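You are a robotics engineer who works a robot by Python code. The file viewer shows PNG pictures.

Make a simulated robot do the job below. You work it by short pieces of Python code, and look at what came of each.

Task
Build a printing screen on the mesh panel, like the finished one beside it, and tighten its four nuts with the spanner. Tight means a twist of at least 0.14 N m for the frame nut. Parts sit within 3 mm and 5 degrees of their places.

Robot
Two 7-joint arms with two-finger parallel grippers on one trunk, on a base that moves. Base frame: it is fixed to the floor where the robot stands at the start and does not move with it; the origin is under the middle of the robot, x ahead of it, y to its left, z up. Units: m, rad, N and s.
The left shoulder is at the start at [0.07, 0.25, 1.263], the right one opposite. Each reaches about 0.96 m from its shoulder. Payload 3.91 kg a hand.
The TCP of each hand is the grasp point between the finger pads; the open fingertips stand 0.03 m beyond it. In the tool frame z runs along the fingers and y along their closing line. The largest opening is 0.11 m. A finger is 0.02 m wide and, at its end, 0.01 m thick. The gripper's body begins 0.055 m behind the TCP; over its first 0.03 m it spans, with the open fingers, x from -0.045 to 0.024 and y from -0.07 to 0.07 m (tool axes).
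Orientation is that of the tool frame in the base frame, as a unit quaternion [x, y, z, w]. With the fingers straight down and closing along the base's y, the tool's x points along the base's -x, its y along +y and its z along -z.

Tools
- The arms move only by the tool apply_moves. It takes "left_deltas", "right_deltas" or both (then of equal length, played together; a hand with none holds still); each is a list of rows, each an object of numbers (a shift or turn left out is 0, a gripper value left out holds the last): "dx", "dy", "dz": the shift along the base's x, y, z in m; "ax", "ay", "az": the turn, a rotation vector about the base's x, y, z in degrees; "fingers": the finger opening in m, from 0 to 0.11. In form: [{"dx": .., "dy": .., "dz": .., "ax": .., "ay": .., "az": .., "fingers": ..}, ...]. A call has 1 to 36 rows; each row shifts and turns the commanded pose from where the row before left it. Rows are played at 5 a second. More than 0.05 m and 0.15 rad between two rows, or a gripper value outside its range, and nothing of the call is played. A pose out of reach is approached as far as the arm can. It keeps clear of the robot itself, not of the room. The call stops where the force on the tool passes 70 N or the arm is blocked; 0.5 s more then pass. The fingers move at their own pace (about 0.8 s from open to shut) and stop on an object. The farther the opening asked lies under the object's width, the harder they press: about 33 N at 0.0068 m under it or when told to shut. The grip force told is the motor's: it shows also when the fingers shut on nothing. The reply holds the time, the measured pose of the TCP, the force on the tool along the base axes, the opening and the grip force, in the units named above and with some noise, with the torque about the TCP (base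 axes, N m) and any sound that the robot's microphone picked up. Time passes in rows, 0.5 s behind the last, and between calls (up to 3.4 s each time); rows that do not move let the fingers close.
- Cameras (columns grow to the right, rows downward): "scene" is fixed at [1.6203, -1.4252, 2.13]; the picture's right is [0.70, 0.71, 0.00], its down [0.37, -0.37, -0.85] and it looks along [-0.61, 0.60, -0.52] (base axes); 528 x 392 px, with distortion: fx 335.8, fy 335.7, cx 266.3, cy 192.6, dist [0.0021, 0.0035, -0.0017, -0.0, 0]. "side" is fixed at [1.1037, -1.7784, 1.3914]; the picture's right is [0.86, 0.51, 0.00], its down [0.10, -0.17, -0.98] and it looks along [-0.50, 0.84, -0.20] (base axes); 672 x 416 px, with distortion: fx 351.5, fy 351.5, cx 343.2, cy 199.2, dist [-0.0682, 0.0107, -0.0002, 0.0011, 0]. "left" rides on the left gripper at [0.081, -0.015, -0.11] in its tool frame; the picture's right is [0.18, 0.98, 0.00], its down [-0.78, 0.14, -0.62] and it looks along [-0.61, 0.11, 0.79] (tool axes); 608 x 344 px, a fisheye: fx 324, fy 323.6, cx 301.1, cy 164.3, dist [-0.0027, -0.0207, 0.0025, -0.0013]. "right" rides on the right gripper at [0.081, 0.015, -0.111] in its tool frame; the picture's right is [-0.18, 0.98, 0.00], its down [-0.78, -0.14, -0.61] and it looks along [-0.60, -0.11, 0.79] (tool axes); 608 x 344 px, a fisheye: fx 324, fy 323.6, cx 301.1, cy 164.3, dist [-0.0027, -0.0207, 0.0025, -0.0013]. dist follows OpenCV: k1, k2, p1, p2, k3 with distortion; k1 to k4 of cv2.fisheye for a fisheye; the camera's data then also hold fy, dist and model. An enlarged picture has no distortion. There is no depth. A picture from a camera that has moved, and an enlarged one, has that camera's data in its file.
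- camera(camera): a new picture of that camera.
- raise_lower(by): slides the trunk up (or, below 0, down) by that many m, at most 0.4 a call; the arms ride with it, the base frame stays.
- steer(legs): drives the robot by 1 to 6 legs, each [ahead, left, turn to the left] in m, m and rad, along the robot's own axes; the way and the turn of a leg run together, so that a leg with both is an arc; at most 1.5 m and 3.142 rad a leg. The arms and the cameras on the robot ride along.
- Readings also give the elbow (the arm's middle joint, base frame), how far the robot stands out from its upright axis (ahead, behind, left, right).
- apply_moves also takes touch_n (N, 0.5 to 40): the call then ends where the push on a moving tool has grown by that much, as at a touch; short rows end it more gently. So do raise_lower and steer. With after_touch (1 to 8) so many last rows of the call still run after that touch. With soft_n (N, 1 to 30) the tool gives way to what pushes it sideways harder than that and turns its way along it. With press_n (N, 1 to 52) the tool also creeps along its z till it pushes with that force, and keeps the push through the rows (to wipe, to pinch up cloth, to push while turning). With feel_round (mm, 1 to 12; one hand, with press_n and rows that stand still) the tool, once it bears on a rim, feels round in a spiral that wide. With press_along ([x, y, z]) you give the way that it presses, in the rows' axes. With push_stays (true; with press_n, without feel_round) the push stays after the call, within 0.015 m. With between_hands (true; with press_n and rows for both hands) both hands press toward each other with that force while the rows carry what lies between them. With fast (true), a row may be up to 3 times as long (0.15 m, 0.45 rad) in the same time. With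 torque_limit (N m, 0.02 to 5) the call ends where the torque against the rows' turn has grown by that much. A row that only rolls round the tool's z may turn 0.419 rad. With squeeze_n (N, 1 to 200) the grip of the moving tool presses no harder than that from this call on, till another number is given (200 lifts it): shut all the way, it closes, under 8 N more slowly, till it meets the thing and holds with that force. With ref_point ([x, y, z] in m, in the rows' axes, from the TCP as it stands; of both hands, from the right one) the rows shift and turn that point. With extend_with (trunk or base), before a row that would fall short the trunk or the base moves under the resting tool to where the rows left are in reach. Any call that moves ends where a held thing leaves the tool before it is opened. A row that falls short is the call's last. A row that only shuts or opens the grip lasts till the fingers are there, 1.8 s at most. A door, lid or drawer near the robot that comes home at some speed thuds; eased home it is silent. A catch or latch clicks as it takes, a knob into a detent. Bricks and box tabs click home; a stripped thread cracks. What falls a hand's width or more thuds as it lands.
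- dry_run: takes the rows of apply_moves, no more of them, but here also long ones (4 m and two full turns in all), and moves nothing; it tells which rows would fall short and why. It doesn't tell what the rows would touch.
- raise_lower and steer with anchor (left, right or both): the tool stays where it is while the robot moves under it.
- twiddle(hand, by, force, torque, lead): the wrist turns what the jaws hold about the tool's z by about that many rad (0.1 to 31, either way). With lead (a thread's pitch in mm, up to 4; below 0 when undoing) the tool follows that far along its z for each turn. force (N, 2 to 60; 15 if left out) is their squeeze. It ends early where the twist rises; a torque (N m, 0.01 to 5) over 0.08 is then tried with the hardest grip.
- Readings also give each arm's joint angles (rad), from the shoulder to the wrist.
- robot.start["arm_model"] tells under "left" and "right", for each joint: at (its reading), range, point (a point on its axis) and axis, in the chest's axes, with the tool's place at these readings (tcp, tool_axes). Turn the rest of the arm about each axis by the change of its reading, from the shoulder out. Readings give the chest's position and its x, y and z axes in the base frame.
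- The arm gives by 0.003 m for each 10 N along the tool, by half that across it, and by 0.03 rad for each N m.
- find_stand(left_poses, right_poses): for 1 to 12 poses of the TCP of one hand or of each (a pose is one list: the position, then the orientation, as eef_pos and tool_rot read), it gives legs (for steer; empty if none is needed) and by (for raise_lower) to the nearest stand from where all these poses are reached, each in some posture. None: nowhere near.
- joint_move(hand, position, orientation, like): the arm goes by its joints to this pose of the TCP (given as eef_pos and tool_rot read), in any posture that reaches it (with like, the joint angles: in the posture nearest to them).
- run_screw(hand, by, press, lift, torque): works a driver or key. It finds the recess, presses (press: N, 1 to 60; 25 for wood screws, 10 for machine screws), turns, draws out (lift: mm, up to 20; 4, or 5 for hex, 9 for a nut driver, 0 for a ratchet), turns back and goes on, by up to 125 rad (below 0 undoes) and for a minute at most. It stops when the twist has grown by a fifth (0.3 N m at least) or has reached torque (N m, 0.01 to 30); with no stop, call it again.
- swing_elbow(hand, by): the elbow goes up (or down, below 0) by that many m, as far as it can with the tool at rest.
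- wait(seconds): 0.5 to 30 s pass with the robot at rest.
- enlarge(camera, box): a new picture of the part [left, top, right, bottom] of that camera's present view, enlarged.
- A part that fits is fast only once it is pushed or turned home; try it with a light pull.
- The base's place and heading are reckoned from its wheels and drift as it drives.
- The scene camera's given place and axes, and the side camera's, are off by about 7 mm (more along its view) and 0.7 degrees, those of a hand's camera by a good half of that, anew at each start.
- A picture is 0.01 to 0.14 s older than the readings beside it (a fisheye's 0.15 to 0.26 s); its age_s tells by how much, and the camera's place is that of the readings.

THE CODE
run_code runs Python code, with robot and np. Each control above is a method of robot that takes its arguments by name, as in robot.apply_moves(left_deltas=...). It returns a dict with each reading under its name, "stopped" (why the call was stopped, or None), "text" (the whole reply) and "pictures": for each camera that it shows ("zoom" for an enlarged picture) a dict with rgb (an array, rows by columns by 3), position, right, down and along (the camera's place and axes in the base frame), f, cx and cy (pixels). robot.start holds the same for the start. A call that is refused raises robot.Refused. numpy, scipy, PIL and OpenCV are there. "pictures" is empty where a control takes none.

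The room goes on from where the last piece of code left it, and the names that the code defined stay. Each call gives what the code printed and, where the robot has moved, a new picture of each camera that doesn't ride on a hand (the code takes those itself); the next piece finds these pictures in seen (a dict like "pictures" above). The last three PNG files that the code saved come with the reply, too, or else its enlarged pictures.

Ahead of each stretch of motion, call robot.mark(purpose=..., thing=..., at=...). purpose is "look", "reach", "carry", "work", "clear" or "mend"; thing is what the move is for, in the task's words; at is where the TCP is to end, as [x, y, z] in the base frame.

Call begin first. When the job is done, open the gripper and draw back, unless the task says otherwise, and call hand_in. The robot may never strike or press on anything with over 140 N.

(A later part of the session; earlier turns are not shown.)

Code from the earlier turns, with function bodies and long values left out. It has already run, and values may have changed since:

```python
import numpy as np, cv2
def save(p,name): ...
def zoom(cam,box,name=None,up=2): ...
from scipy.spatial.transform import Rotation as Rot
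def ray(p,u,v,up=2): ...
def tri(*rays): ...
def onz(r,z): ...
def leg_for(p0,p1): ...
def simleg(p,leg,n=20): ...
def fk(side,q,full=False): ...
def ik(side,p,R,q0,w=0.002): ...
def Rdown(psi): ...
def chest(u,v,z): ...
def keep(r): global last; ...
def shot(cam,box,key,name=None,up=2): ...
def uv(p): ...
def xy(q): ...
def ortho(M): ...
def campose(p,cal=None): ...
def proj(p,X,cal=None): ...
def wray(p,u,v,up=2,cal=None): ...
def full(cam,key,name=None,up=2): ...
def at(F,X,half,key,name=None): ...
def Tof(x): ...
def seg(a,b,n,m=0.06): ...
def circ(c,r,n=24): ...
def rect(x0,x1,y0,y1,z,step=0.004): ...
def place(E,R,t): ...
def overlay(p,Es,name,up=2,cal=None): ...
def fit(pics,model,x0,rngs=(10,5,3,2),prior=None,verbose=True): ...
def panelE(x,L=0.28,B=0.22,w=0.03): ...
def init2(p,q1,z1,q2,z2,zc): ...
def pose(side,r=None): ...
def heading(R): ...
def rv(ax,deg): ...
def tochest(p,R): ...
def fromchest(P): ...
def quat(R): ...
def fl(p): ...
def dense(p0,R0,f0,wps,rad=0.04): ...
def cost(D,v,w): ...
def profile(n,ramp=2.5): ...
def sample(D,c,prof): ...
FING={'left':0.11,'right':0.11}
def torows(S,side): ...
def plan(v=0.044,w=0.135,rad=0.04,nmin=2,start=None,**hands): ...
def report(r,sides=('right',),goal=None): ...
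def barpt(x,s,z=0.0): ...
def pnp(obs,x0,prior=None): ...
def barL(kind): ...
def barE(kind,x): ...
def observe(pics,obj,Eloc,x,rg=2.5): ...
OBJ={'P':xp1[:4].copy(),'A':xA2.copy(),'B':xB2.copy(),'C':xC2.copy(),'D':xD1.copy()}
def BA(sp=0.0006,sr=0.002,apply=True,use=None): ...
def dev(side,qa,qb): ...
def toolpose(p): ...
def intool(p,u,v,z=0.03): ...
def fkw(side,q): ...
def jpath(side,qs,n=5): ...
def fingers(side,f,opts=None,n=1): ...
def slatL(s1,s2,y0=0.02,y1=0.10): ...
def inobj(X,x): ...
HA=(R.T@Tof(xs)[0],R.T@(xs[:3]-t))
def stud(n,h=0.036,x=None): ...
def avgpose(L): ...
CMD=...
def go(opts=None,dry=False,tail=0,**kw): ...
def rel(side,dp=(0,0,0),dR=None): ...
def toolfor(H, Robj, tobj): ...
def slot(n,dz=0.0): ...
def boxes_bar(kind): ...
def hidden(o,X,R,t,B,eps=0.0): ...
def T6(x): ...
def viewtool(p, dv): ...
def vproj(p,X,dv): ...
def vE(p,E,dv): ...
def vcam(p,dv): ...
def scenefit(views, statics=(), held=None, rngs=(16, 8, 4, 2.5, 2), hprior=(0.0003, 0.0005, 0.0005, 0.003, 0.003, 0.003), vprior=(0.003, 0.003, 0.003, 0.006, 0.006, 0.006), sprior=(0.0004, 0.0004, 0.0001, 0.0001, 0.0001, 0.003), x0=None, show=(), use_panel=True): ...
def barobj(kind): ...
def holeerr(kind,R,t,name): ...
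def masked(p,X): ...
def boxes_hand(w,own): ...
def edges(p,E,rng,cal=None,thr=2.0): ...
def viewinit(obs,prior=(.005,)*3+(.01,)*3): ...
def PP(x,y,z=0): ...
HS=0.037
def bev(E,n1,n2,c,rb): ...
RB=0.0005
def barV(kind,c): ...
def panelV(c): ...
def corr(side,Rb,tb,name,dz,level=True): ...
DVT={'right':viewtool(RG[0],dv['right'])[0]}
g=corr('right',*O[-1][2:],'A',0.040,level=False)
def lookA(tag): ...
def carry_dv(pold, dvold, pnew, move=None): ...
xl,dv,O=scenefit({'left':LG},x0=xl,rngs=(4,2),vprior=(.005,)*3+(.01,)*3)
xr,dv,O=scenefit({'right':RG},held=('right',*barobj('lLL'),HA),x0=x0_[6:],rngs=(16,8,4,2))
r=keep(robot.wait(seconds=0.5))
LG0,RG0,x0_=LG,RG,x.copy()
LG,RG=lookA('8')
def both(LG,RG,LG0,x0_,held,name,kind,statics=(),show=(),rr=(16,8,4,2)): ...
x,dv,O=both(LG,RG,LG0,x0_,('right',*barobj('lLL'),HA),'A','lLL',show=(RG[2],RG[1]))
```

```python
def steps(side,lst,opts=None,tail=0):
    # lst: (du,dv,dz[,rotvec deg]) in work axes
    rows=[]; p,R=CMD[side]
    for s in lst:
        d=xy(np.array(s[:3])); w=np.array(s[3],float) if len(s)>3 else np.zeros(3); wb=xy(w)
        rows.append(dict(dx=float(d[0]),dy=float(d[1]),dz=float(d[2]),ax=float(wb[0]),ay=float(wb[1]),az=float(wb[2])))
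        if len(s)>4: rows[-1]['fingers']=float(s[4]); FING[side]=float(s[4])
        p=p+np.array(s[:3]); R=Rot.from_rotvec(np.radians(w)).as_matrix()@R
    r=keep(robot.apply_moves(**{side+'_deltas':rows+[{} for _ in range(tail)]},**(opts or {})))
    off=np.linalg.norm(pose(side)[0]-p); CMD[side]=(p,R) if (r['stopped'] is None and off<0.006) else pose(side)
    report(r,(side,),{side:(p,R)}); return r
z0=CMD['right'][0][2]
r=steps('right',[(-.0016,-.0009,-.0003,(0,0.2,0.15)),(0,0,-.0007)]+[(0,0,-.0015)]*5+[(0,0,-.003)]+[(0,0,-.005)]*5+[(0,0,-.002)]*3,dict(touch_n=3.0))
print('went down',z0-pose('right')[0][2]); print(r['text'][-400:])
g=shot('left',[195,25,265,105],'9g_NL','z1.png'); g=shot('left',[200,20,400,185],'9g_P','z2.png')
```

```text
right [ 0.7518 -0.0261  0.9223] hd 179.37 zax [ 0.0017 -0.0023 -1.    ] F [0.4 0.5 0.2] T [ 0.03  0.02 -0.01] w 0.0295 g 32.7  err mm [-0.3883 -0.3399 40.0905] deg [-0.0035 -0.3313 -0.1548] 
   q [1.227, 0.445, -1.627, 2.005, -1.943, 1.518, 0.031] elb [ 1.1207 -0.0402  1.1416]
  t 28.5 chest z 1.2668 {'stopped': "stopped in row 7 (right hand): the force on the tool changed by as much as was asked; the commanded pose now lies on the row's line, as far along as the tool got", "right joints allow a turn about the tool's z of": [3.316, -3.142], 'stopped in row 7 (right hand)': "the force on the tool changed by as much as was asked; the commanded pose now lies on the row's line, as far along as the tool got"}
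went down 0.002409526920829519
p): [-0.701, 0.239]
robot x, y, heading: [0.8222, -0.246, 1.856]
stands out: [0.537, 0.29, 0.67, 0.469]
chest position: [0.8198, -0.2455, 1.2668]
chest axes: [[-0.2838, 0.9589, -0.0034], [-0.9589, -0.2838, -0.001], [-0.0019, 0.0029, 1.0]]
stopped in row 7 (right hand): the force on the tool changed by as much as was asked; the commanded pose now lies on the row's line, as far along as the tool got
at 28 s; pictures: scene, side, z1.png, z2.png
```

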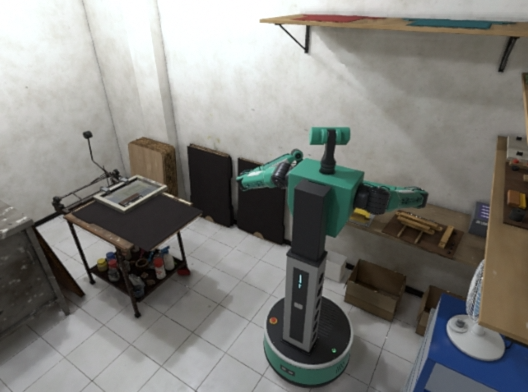

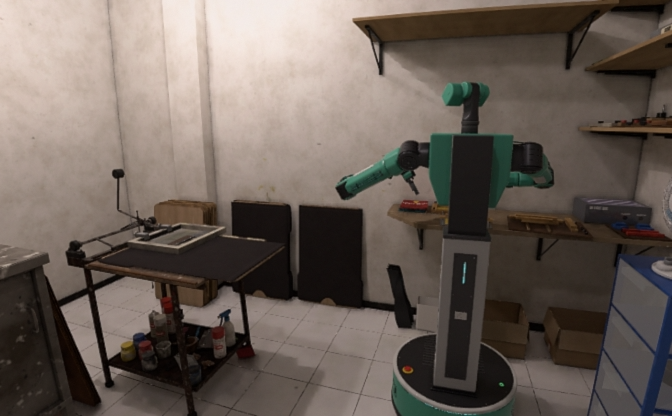

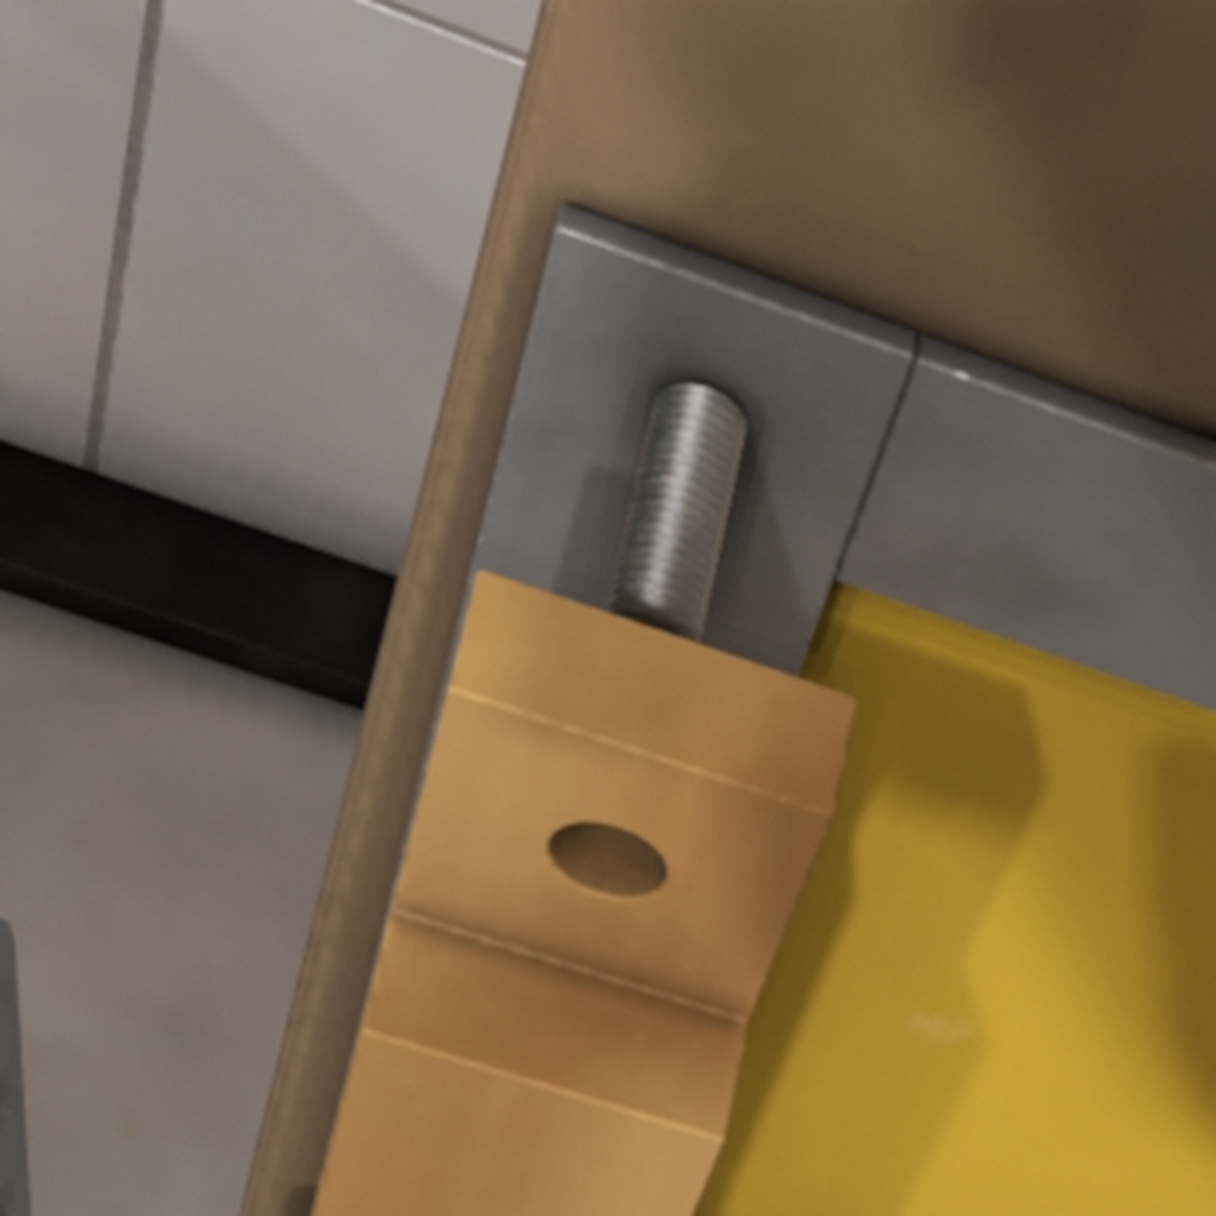

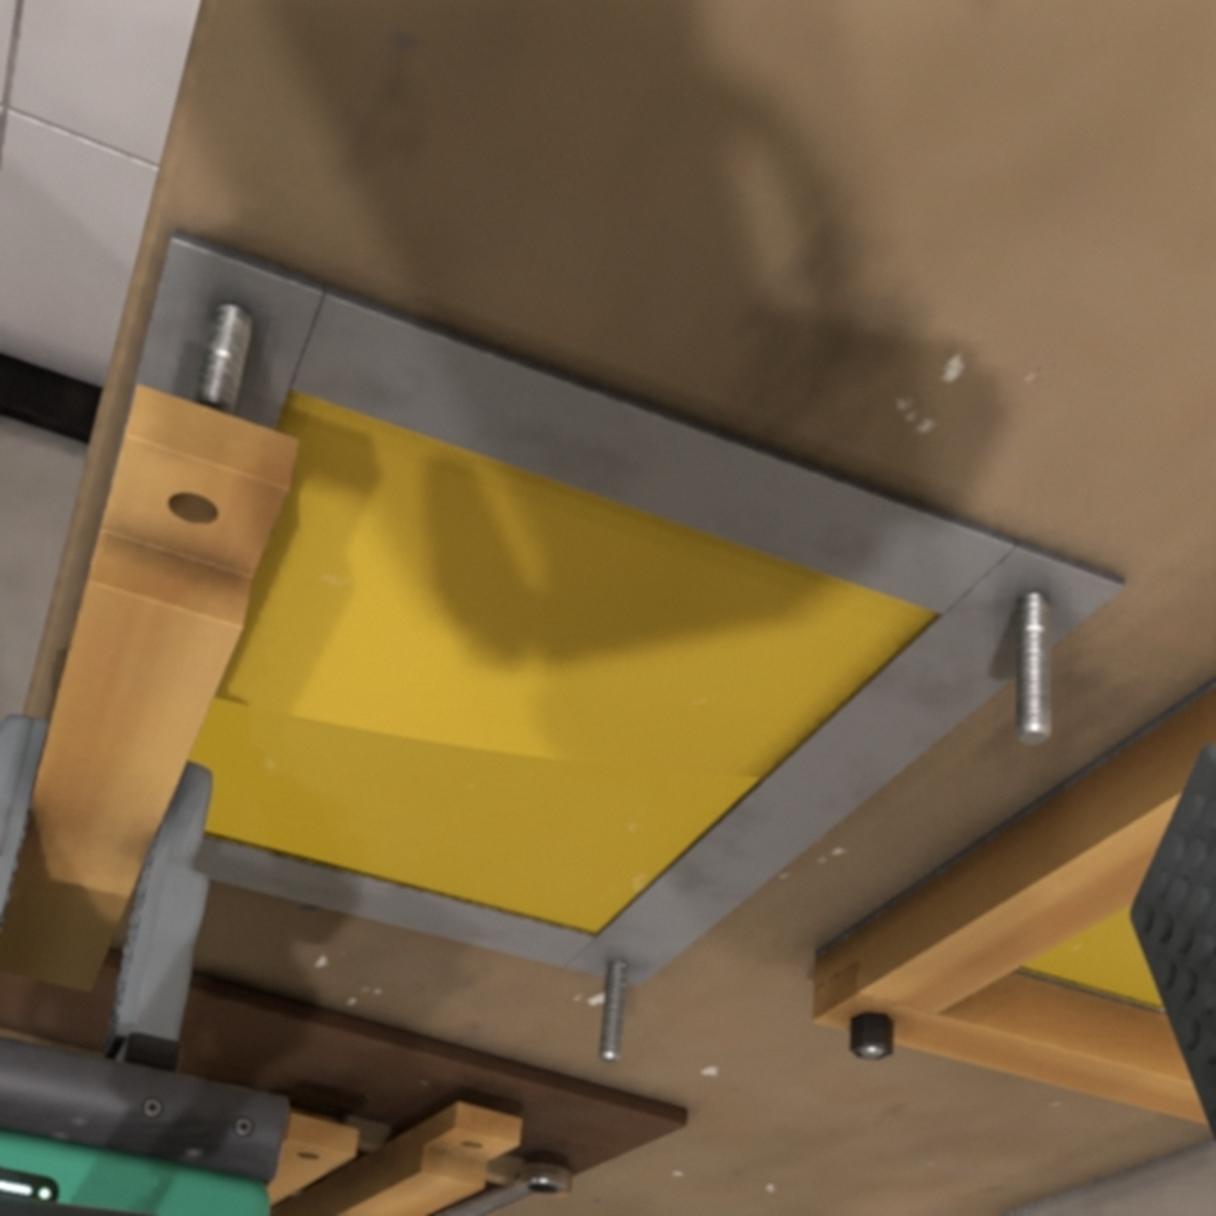

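```python
r=keep(robot.wait(seconds=0.5)); report(r,('right',))
LG0,RG0,x0_=LG,RG,x.copy(); LG,RG=lookA('10')
xs_=x0_.copy(); xs_[6:12]=carry_dv(RG0[0],x0_[6:12],RG[0],(np.array([-.0016,-.0009,-.0046]),np.eye(3)))
x,dv,O=both(LG,RG,LG0,xs_,('right',*barobj('lLL'),HA),'A','lLL',show=(LG[0],LG[1],RG[2]))
print('left moved',(viewtool(LG[0],x[:6])[0]-viewtool(LG0[0],x0_[:6])[0])*1e3,'right moved',(viewtool(RG[0],x[6:12])[0]-viewtool(RG0[0],x0_[6:12])[0])*1e3)
```

```text
right [ 0.7521 -0.0252  0.9224] hd 179.37 zax [ 0.0017 -0.0023 -1.    ] F [-0.4 -0.2 -0.4] T [ 0.02  0.02 -0.05] w 0.0295 g 33.0  
   q [1.227, 0.447, -1.627, 2.004, -1.943, 1.518, 0.03] elb [ 1.1207 -0.0402  1.1416]
  t 29.0 chest z 1.2669 {'stopped': None, 'left_mean force': [-0.03, -0.05, -0.27], 'right_mean force': [-0.3, -0.12, -0.81]}
left view mm/mrad [ 0.52  5.62 -0.01  2.26 -7.16 -3.41] n 437 med px 0.11 <1px 0.99
left view mm/mrad [ 0.53  5.82  0.02  1.63 -7.06 -3.96] n 888 med px 0.15 <1px 1.0
right view mm/mrad [-0.73  0.85 -0.55  4.19 -3.21 -1.82] n 295 med px 0.1 <1px 0.96
  obj d [ 0.    0.04  0.98 -0.49  4.12 -0.42] sd [0.3  0.04 0.15 2.98 2.58 0.73]
  hole -1 L off mm [-2.69  0.84 35.68]
  hole 1 L off mm [-2.7  -0.86 35.59]
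  turn deg [ 0.28   0.019 -0.392]
left view mm/mrad [ 0.53  5.8   0.02  1.71 -7.04 -3.97] n 1334 med px 0.17 <1px 1.0
right view mm/mrad [-0.15  0.96 -0.13  2.2  -1.78 -0.4 ] n 281 med px 0.13 <1px 0.99
  obj d [ 0.62  0.11  1.28 -0.86 -0.88  0.92] sd [0.32 0.03 0.11 1.94 0.7  0.47]
  hole -1 L off mm [-1.48  0.6  35.95]
  hole 1 L off mm [-1.48 -0.42 36.76]
  turn deg [ 0.142 -0.186 -0.234]
left moved [-0.0102  0.0137  0.0281] right moved [-2.9142 -0.7744 -4.1713]
at 29 s; pictures: scene, side, z1.png, z2.png, z3.png
```

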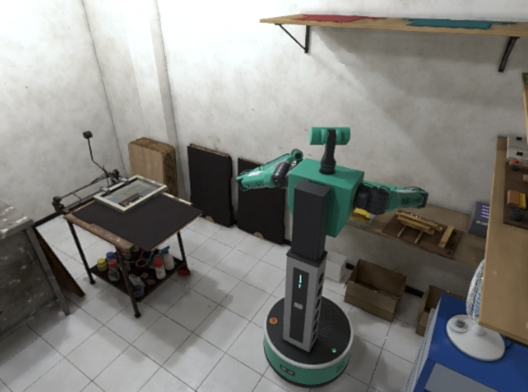

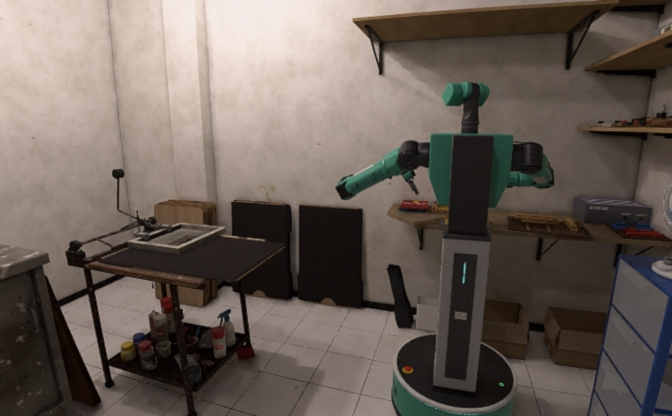

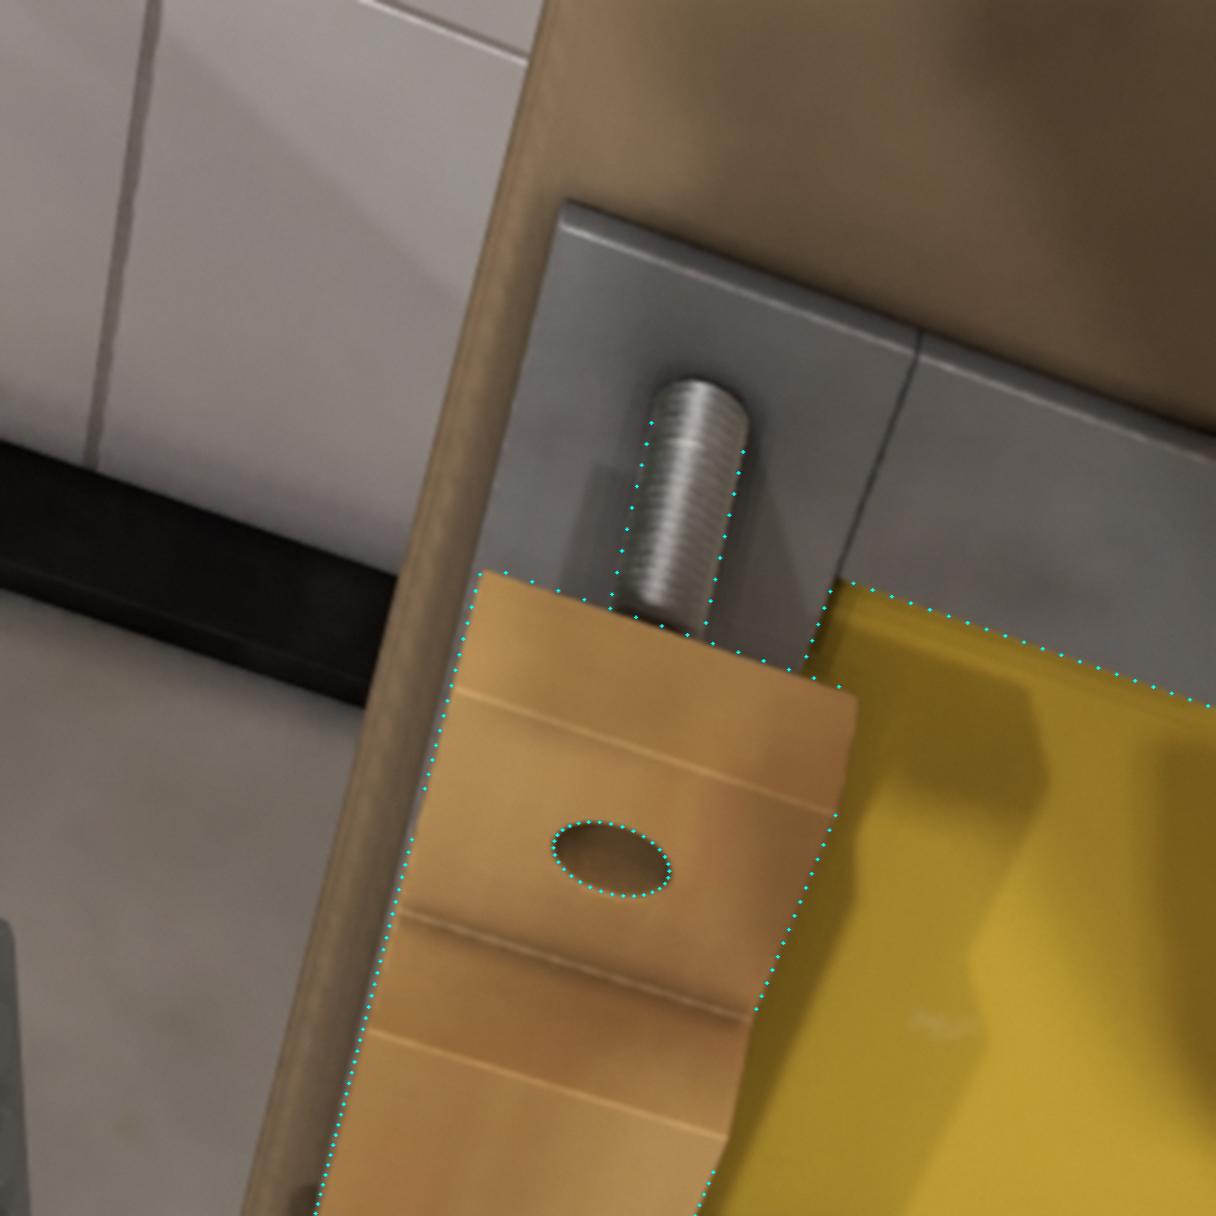

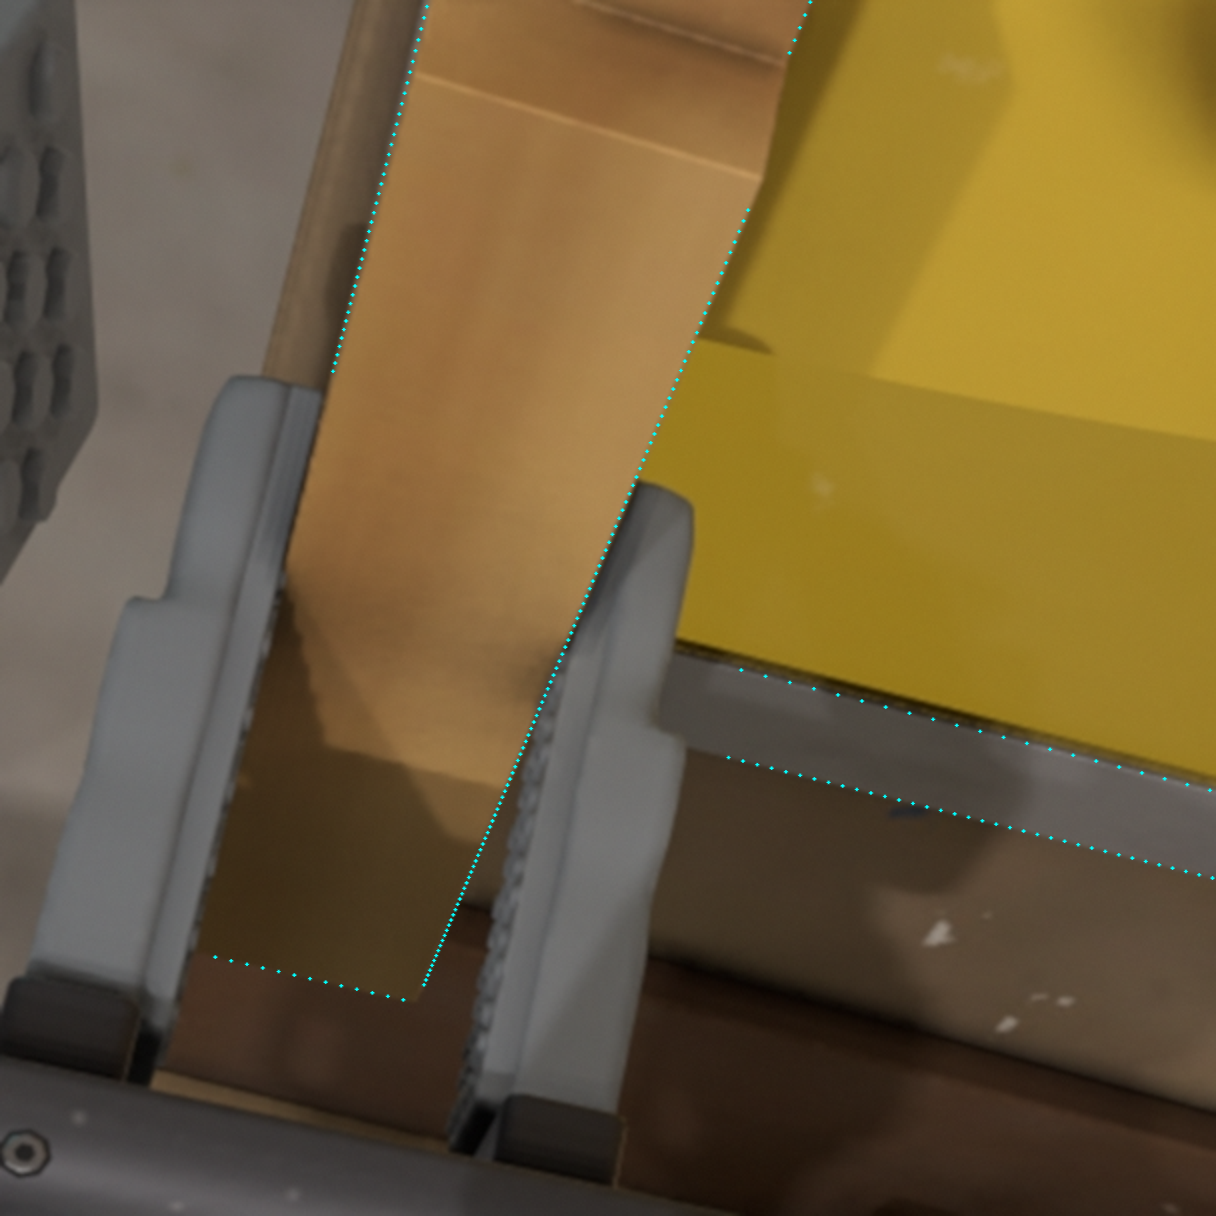

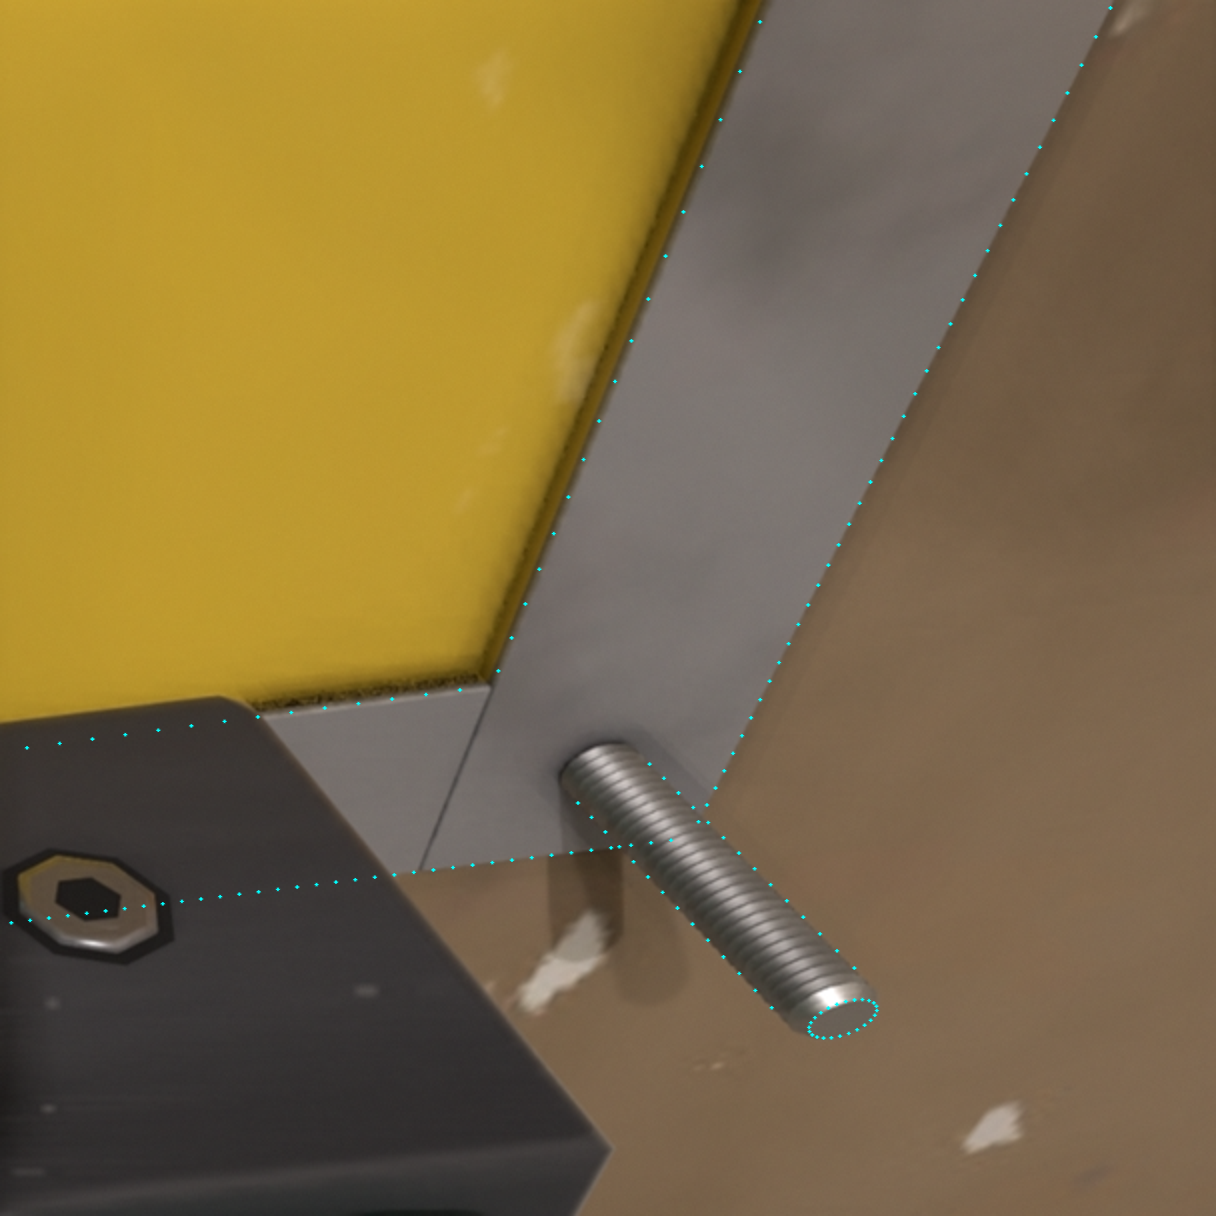

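```python
z0=CMD['right'][0][2]
r=steps('right',[(.0014,-.0001,0,(0,0.1,0.2)),(0,0,-.0005)]+[(0,0,-.0015)]*3+[(0,0,-.003)]+[(0,0,-.005)]*4+[(0,0,-.004),(0,0,-.003),(0,0,-.002),(0,0,-.002),(0,0,-.002)],dict(touch_n=5.0))
print('went down',z0-pose('right')[0][2])
g=shot('left',[195,25,265,105],'11g_NL','z1.png'); g=shot('left',[200,20,400,185],'11g_P','z2.png')
```

```text
right [ 0.7528 -0.0255  0.8847] hd 179.83 zax [ 0.002  -0.0003 -1.    ] F [ 0.2  0.4 -1. ] T [-0.03  0.01 -0.03] w 0.0295 g 32.9  err mm [-0.4124  0.652   3.4   ] deg [ 0.1135 -0.1156  0.2542] 
   q [1.176, 0.442, -1.665, 1.96, -2.005, 1.471, 0.003] elb [ 1.122  -0.0483  1.1234]
  t 32.5 chest z 1.2668 {'stopped': "stopped in row 15 (right hand): the force on the tool changed by as much as was asked; the commanded pose now lies on the row's line, as far along as the tool got", "right joints allow a turn about the tool's z of": [3.316, -3.142], 'stopped in row 15 (right hand)': "the force on the tool changed by as much as was asked; the commanded pose now lies on the row's line, as far along as the tool got"}
went down 0.03759999999999997
at 32 s; pictures: scene, side, z1.png, z2.png
```

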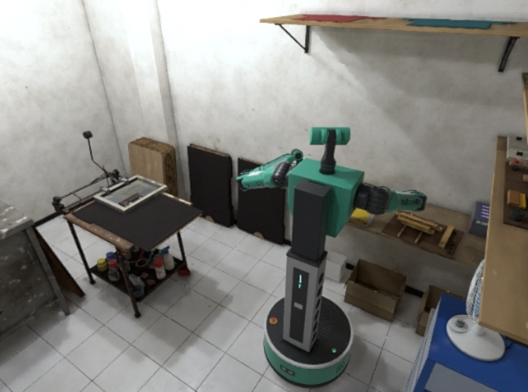

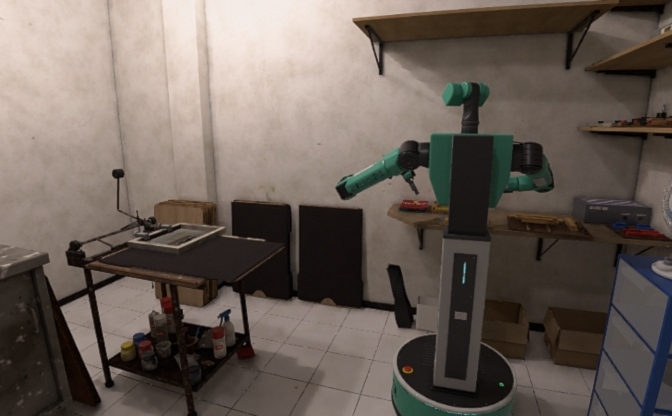

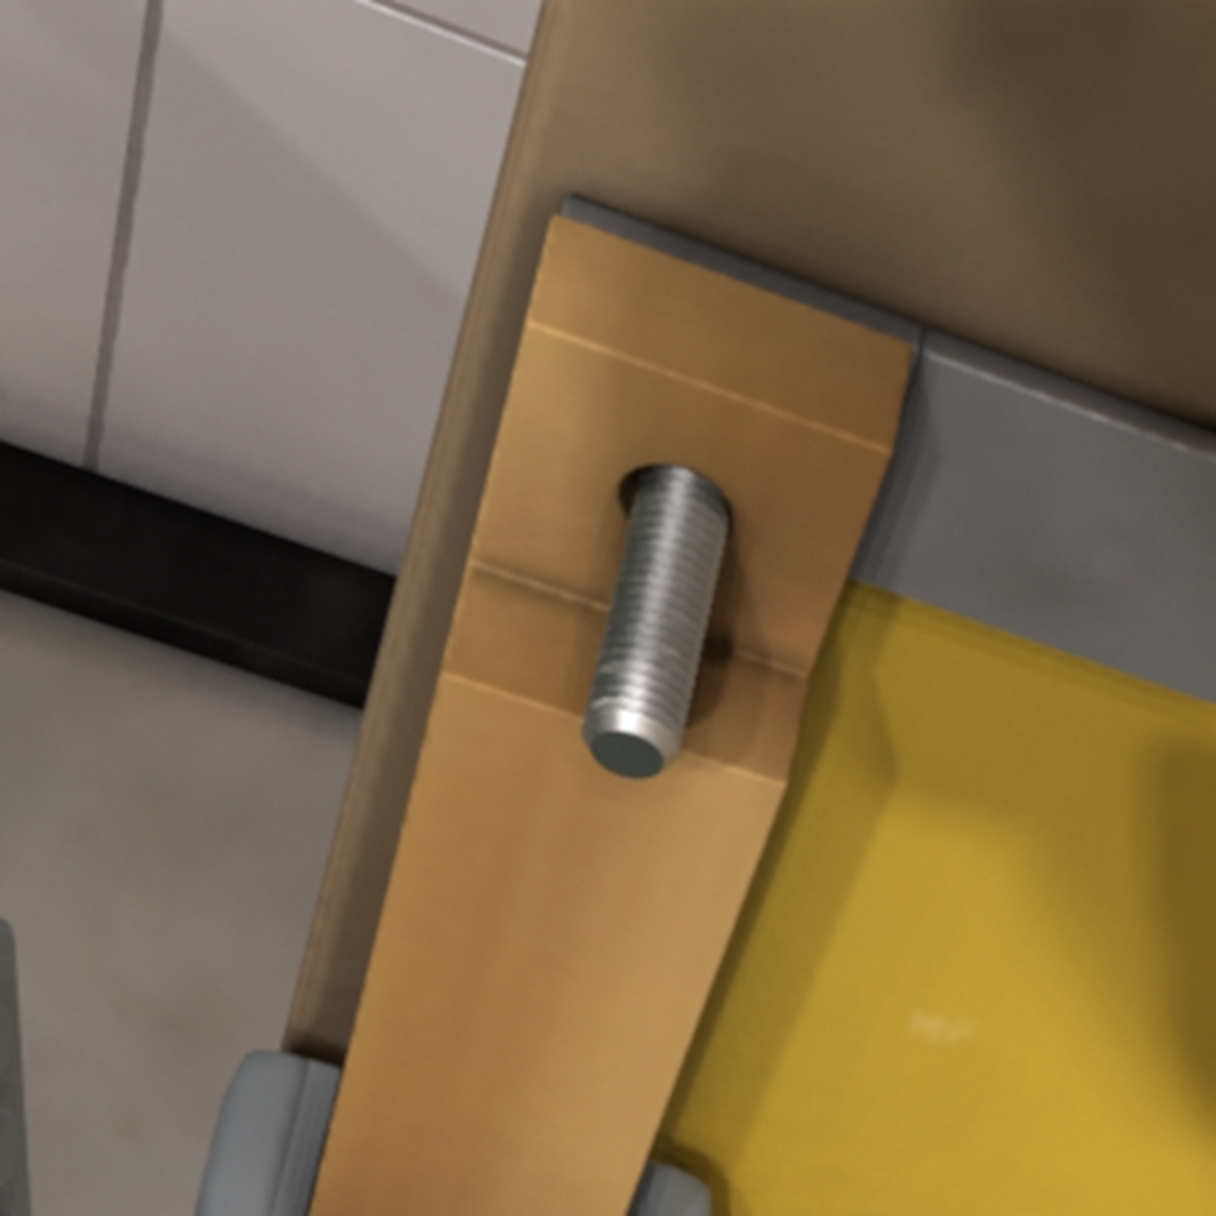

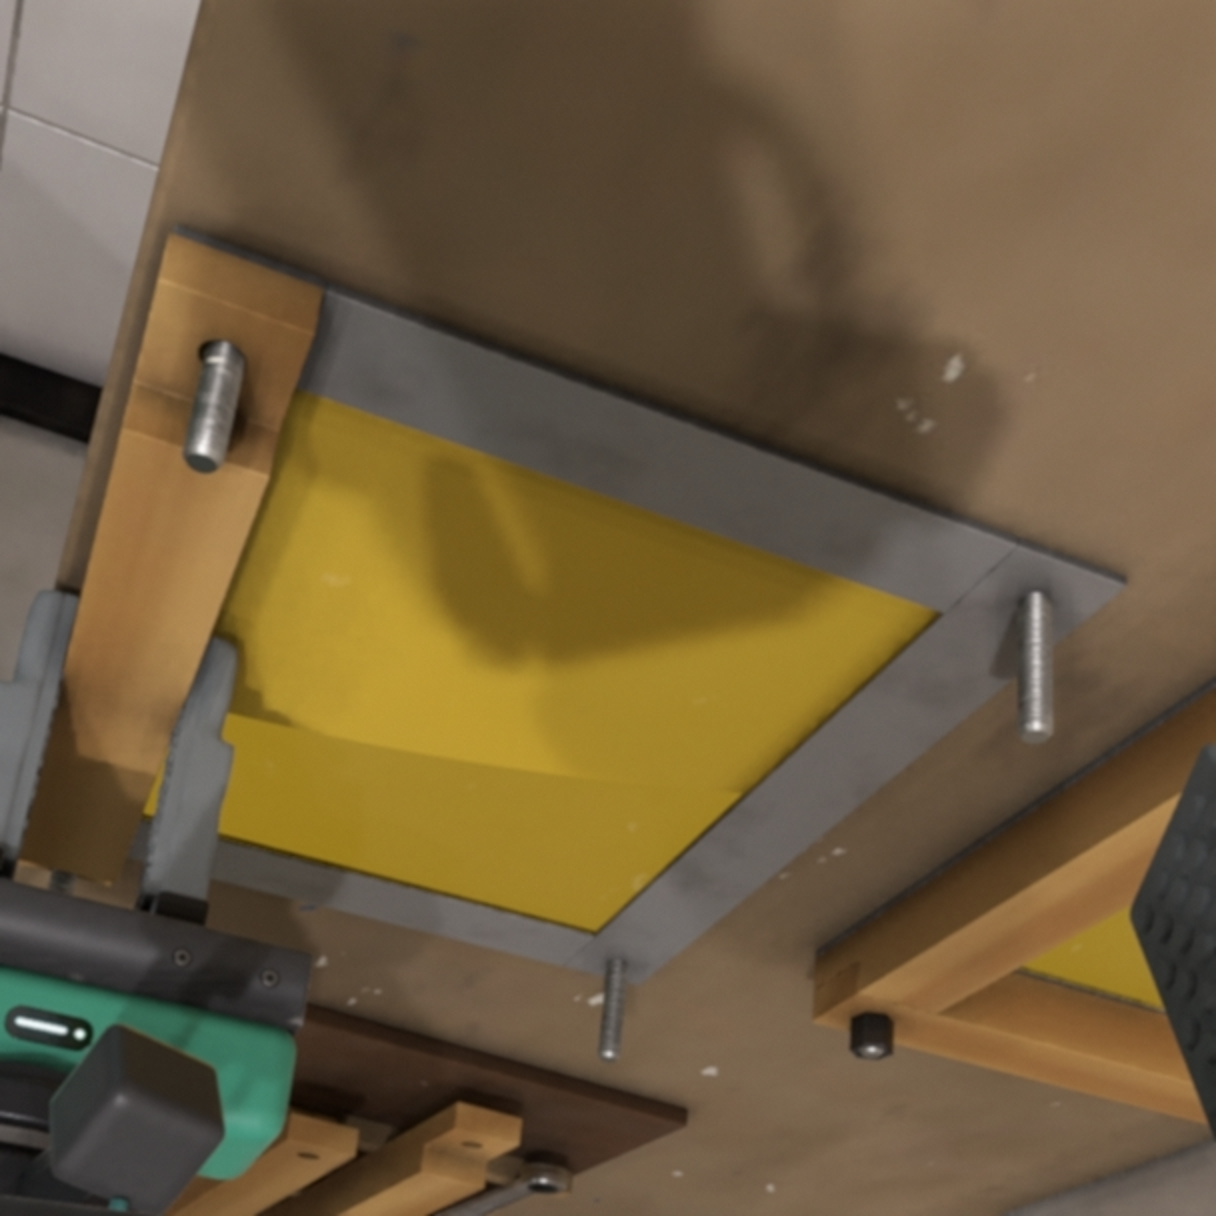

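```python
robot.mark(purpose='clear',thing='front long bar',at=fl(CMD['right'][0]+[0,0,0.07]))
r=fingers('right',0.042)
xC=OBJ['C']; RC=Rdown(180+np.degrees(xC[3])); pC=np.array([xC[0],xC[1],0.9030])+RC@np.array([0,0.0009,0])
robot.mark(purpose='reach',thing='first short bar',at=fl(pC))
p0=CMD['right'][0]
r=go(right=[(np.r_[p0[:2],0.975],None),(pC+[0,0,0.07],RC),(pC,RC)],rad=0.035)
r=fingers('right',0.0)
F=full('right','12_full','r.png')
V12=[shot('right',[215,20,405,210],'12_A'),shot('right',[310,0,490,200],'12_sl'),shot('right',[60,20,260,220],'12_sl2'),shot('right',[440,60,608,240],'12_B')]
xs=fit(V12,lambda x:np.vstack([barE('sUL',x)[:126]]),OBJ['C'],rngs=(14,8,4,2),prior=[1e-4,1,1,1])
t,R=toolpose(F); print('bar in tool',R.T@(xs[:3]-t)*1e3, np.degrees(xs[3])+180-heading(R))
HC=(R.T@Tof(xs)[0],R.T@(xs[:3]-t))
```

```text
right [ 0.7531 -0.027   0.8849] hd 179.83 zax [ 0.0017 -0.0023 -1.    ] F [-0.1  0.5 -0.1] T [-0.    0.02  0.  ] w 0.0422 g 0.2  
   q [1.176, 0.442, -1.665, 1.962, -2.004, 1.473, 0.005] elb [ 1.122  -0.0483  1.1234]
  t 33.0 chest z 1.2669 {'stopped': None, 'left_mean force': [0.05, 0.27, 0.09], 'right_mean force': [0.16, 0.06, -0.46], "right joints allow a turn about the tool's z of": [3.316, -3.142]}
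right [1.1472 0.0876 0.9041] hd 172.69 zax [-0.0043 -0.0012 -1.    ] F [-0.4 -0.2  0. ] T [ 0.01 -0.02 -0.01] w 0.0422 g 0.0  err mm [ 1.9516 -0.2071  1.1   ] deg [-0.0665  0.2475 -0.0431] 
   q [1.185, 1.159, -1.525, 1.712, -1.768, 1.286, -0.853] elb [ 1.3284 -0.2166  1.2021]
  t 37.1 chest z 1.2698 {'stopped': None, "right joints allow a turn about the tool's z of": [3.84, -2.094]}
right [1.1469 0.0887 0.9043] hd 172.69 zax [-0.0047 -0.0031 -1.    ] F [ 1.2  0.5 -0.1] T [-0.01 -0.05 -0.01] w 0.0289 g 33.0  
   q [1.185, 1.157, -1.524, 1.709, -1.766, 1.286, -0.855] elb [ 1.3284 -0.2166  1.2021]
  t 37.9 chest z 1.2698 {'stopped': None, 'left_mean force': [0.0, -0.16, 0.24], 'right_mean force': [0.17, -0.32, 0.1], "right joints allow a turn about the tool's z of": [3.84, -2.094]}
fit [ 1.1451  0.0868  0.8821 -0.1279] n [61, 36, 17, 0] med 0.32
bar in tool [ 0.9696 -1.0495 22.724 ] -0.16841105003760504
at 38 s; pictures: scene, side, r.png
```

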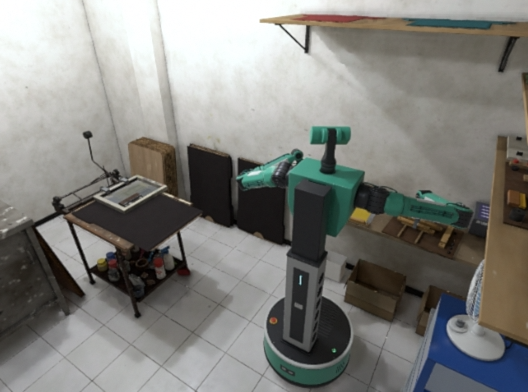

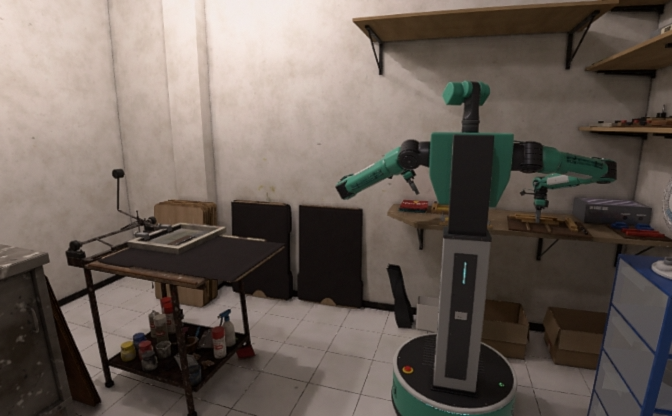

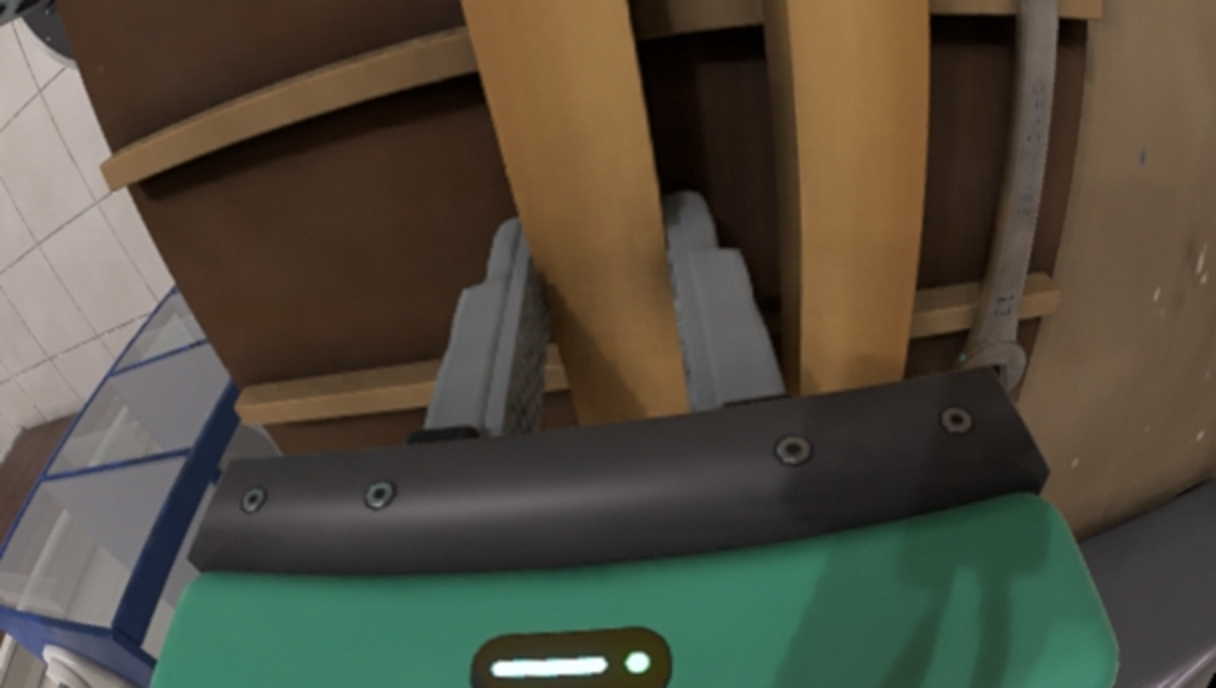

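```python
ph,Rh=toolfor(HC,*slot('C',0.044)); print(ph,heading(Rh))
p0=CMD['right'][0]
wps=[(p0+[0,0,0.065],None),(ph+[0,0,0.04],Rh),(ph,Rh)]
go(dry=True,right=wps)
robot.mark(purpose='carry',thing='first short bar onto the left studs',at=fl(ph-[0,0,0.044]))
r=go(right=wps,rad=0.025,tail=1)
F=full('right','13_full','r.png'); G=full('left','13g_full','l.png')
```

```text
[0.6299 0.072  0.9313] -90.09052001722495
18 rows every row is in reach
right [0.6293 0.071  0.9319] hd -90.27 zax [ 0.0044 -0.0092 -0.9999] F [ 0.4  0.2 -0.8] T [-0.01  0.03  0.03] w 0.0289 g 32.6  err mm [-0.5844 -1.0164  0.606 ] deg [-0.2276  0.0094 -0.184 ] 
   q [1.33, 0.11, -1.627, 1.506, -1.801, 1.48, -1.709] elb [ 0.9918 -0.0014  1.1652]
  t 42.6 chest z 1.2618 {'stopped': None, "right joints allow a turn about the tool's z of": [5.061, -1.222]}
at 43 s; pictures: scene, side, r.png, l.png
```

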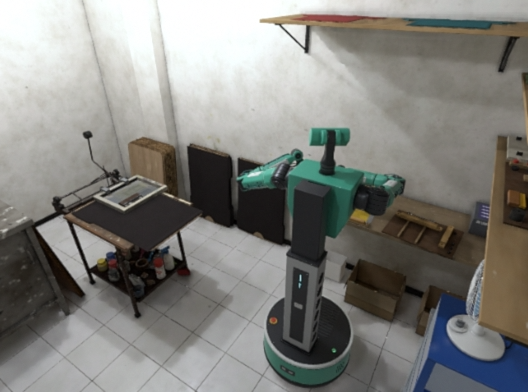

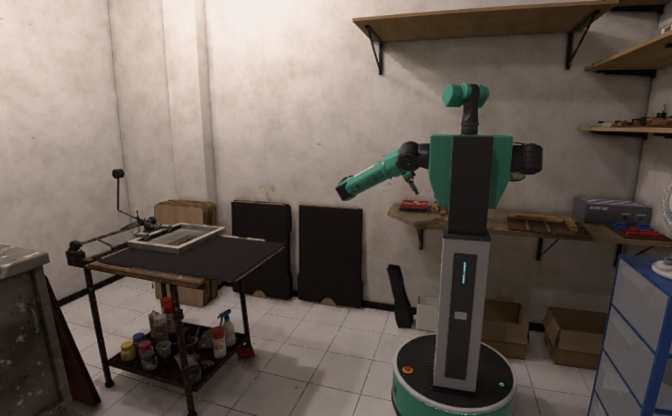

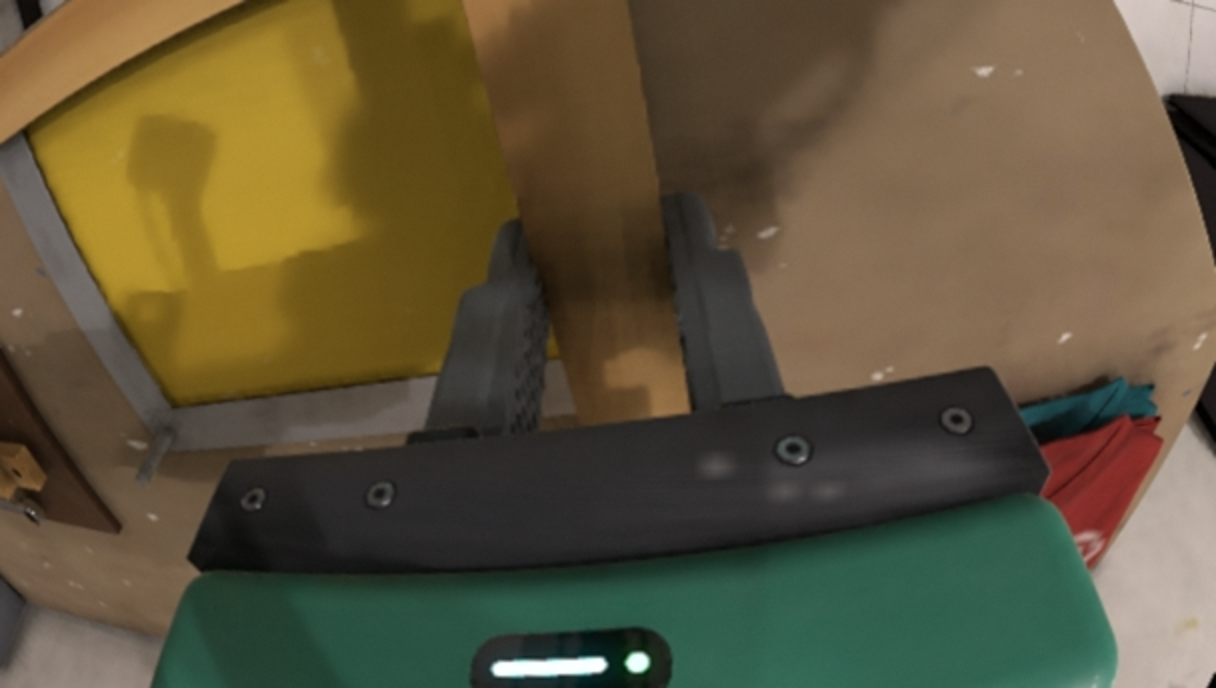

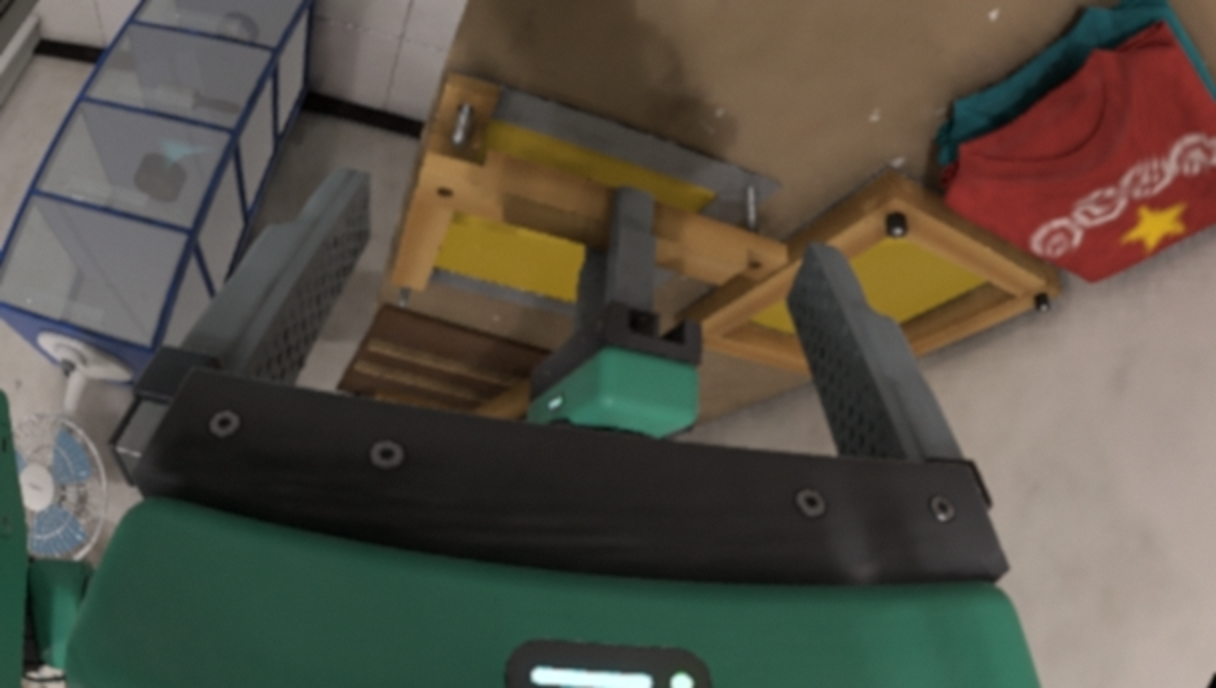

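```python
LG0,x0_=LG,x.copy()
LG=[shot('left',[195,30,270,110],'13g_NL'),shot('left',[330,80,400,150],'13g_FL'),shot('left',[180,90,300,170],'13g_mid'),shot('left',[250,45,350,135],'13g_m2'),shot('left',[190,20,405,185],'13g_P')]
RG=[shot('right',[215,20,405,210],'13_C'),shot('right',[0,0,130,130],'13_P1'),shot('right',[35,160,125,250],'13_P2'),shot('right',[120,140,300,225],'13_P3')]
stA=(*barobj('lLL'),*slot('A'))
xl=carry_dv(LG0[0],x0_[:6],LG[0])
heldC=('right',*barobj('sUL'),HC)
xr,dv,O=scenefit({'right':RG},[stA],held=heldC,rngs=(20,12,6,3,2),hprior=(1e-3,5e-4,5e-4,3e-3,3e-3,3e-3),show=(RG[2],RG[1],RG[3])); holeerr('sUL',*O[-1][2:],'C')
```

```text
right view mm/mrad [1.85 0.74 1.01 1.05 3.42 3.48] n 501 med px 0.13 <1px 0.99
  obj d [-0.22 -0.34 -0.03 -0.    0.    5.97] sd [0.18 0.16 0.09 0.1  0.1  1.11]
  obj d [ 0.    0.16  0.49 -0.3   2.37  1.24] sd [1.   0.04 0.14 2.98 2.5  0.65]
  hole -1 U off mm [ 0.82  1.5  45.93]
  hole 1 L off mm [ 0.27  1.45 45.2 ]
  turn deg [-0.22   0.109  0.158]
at 43 s; pictures: z1.png, z2.png, z3.png
```

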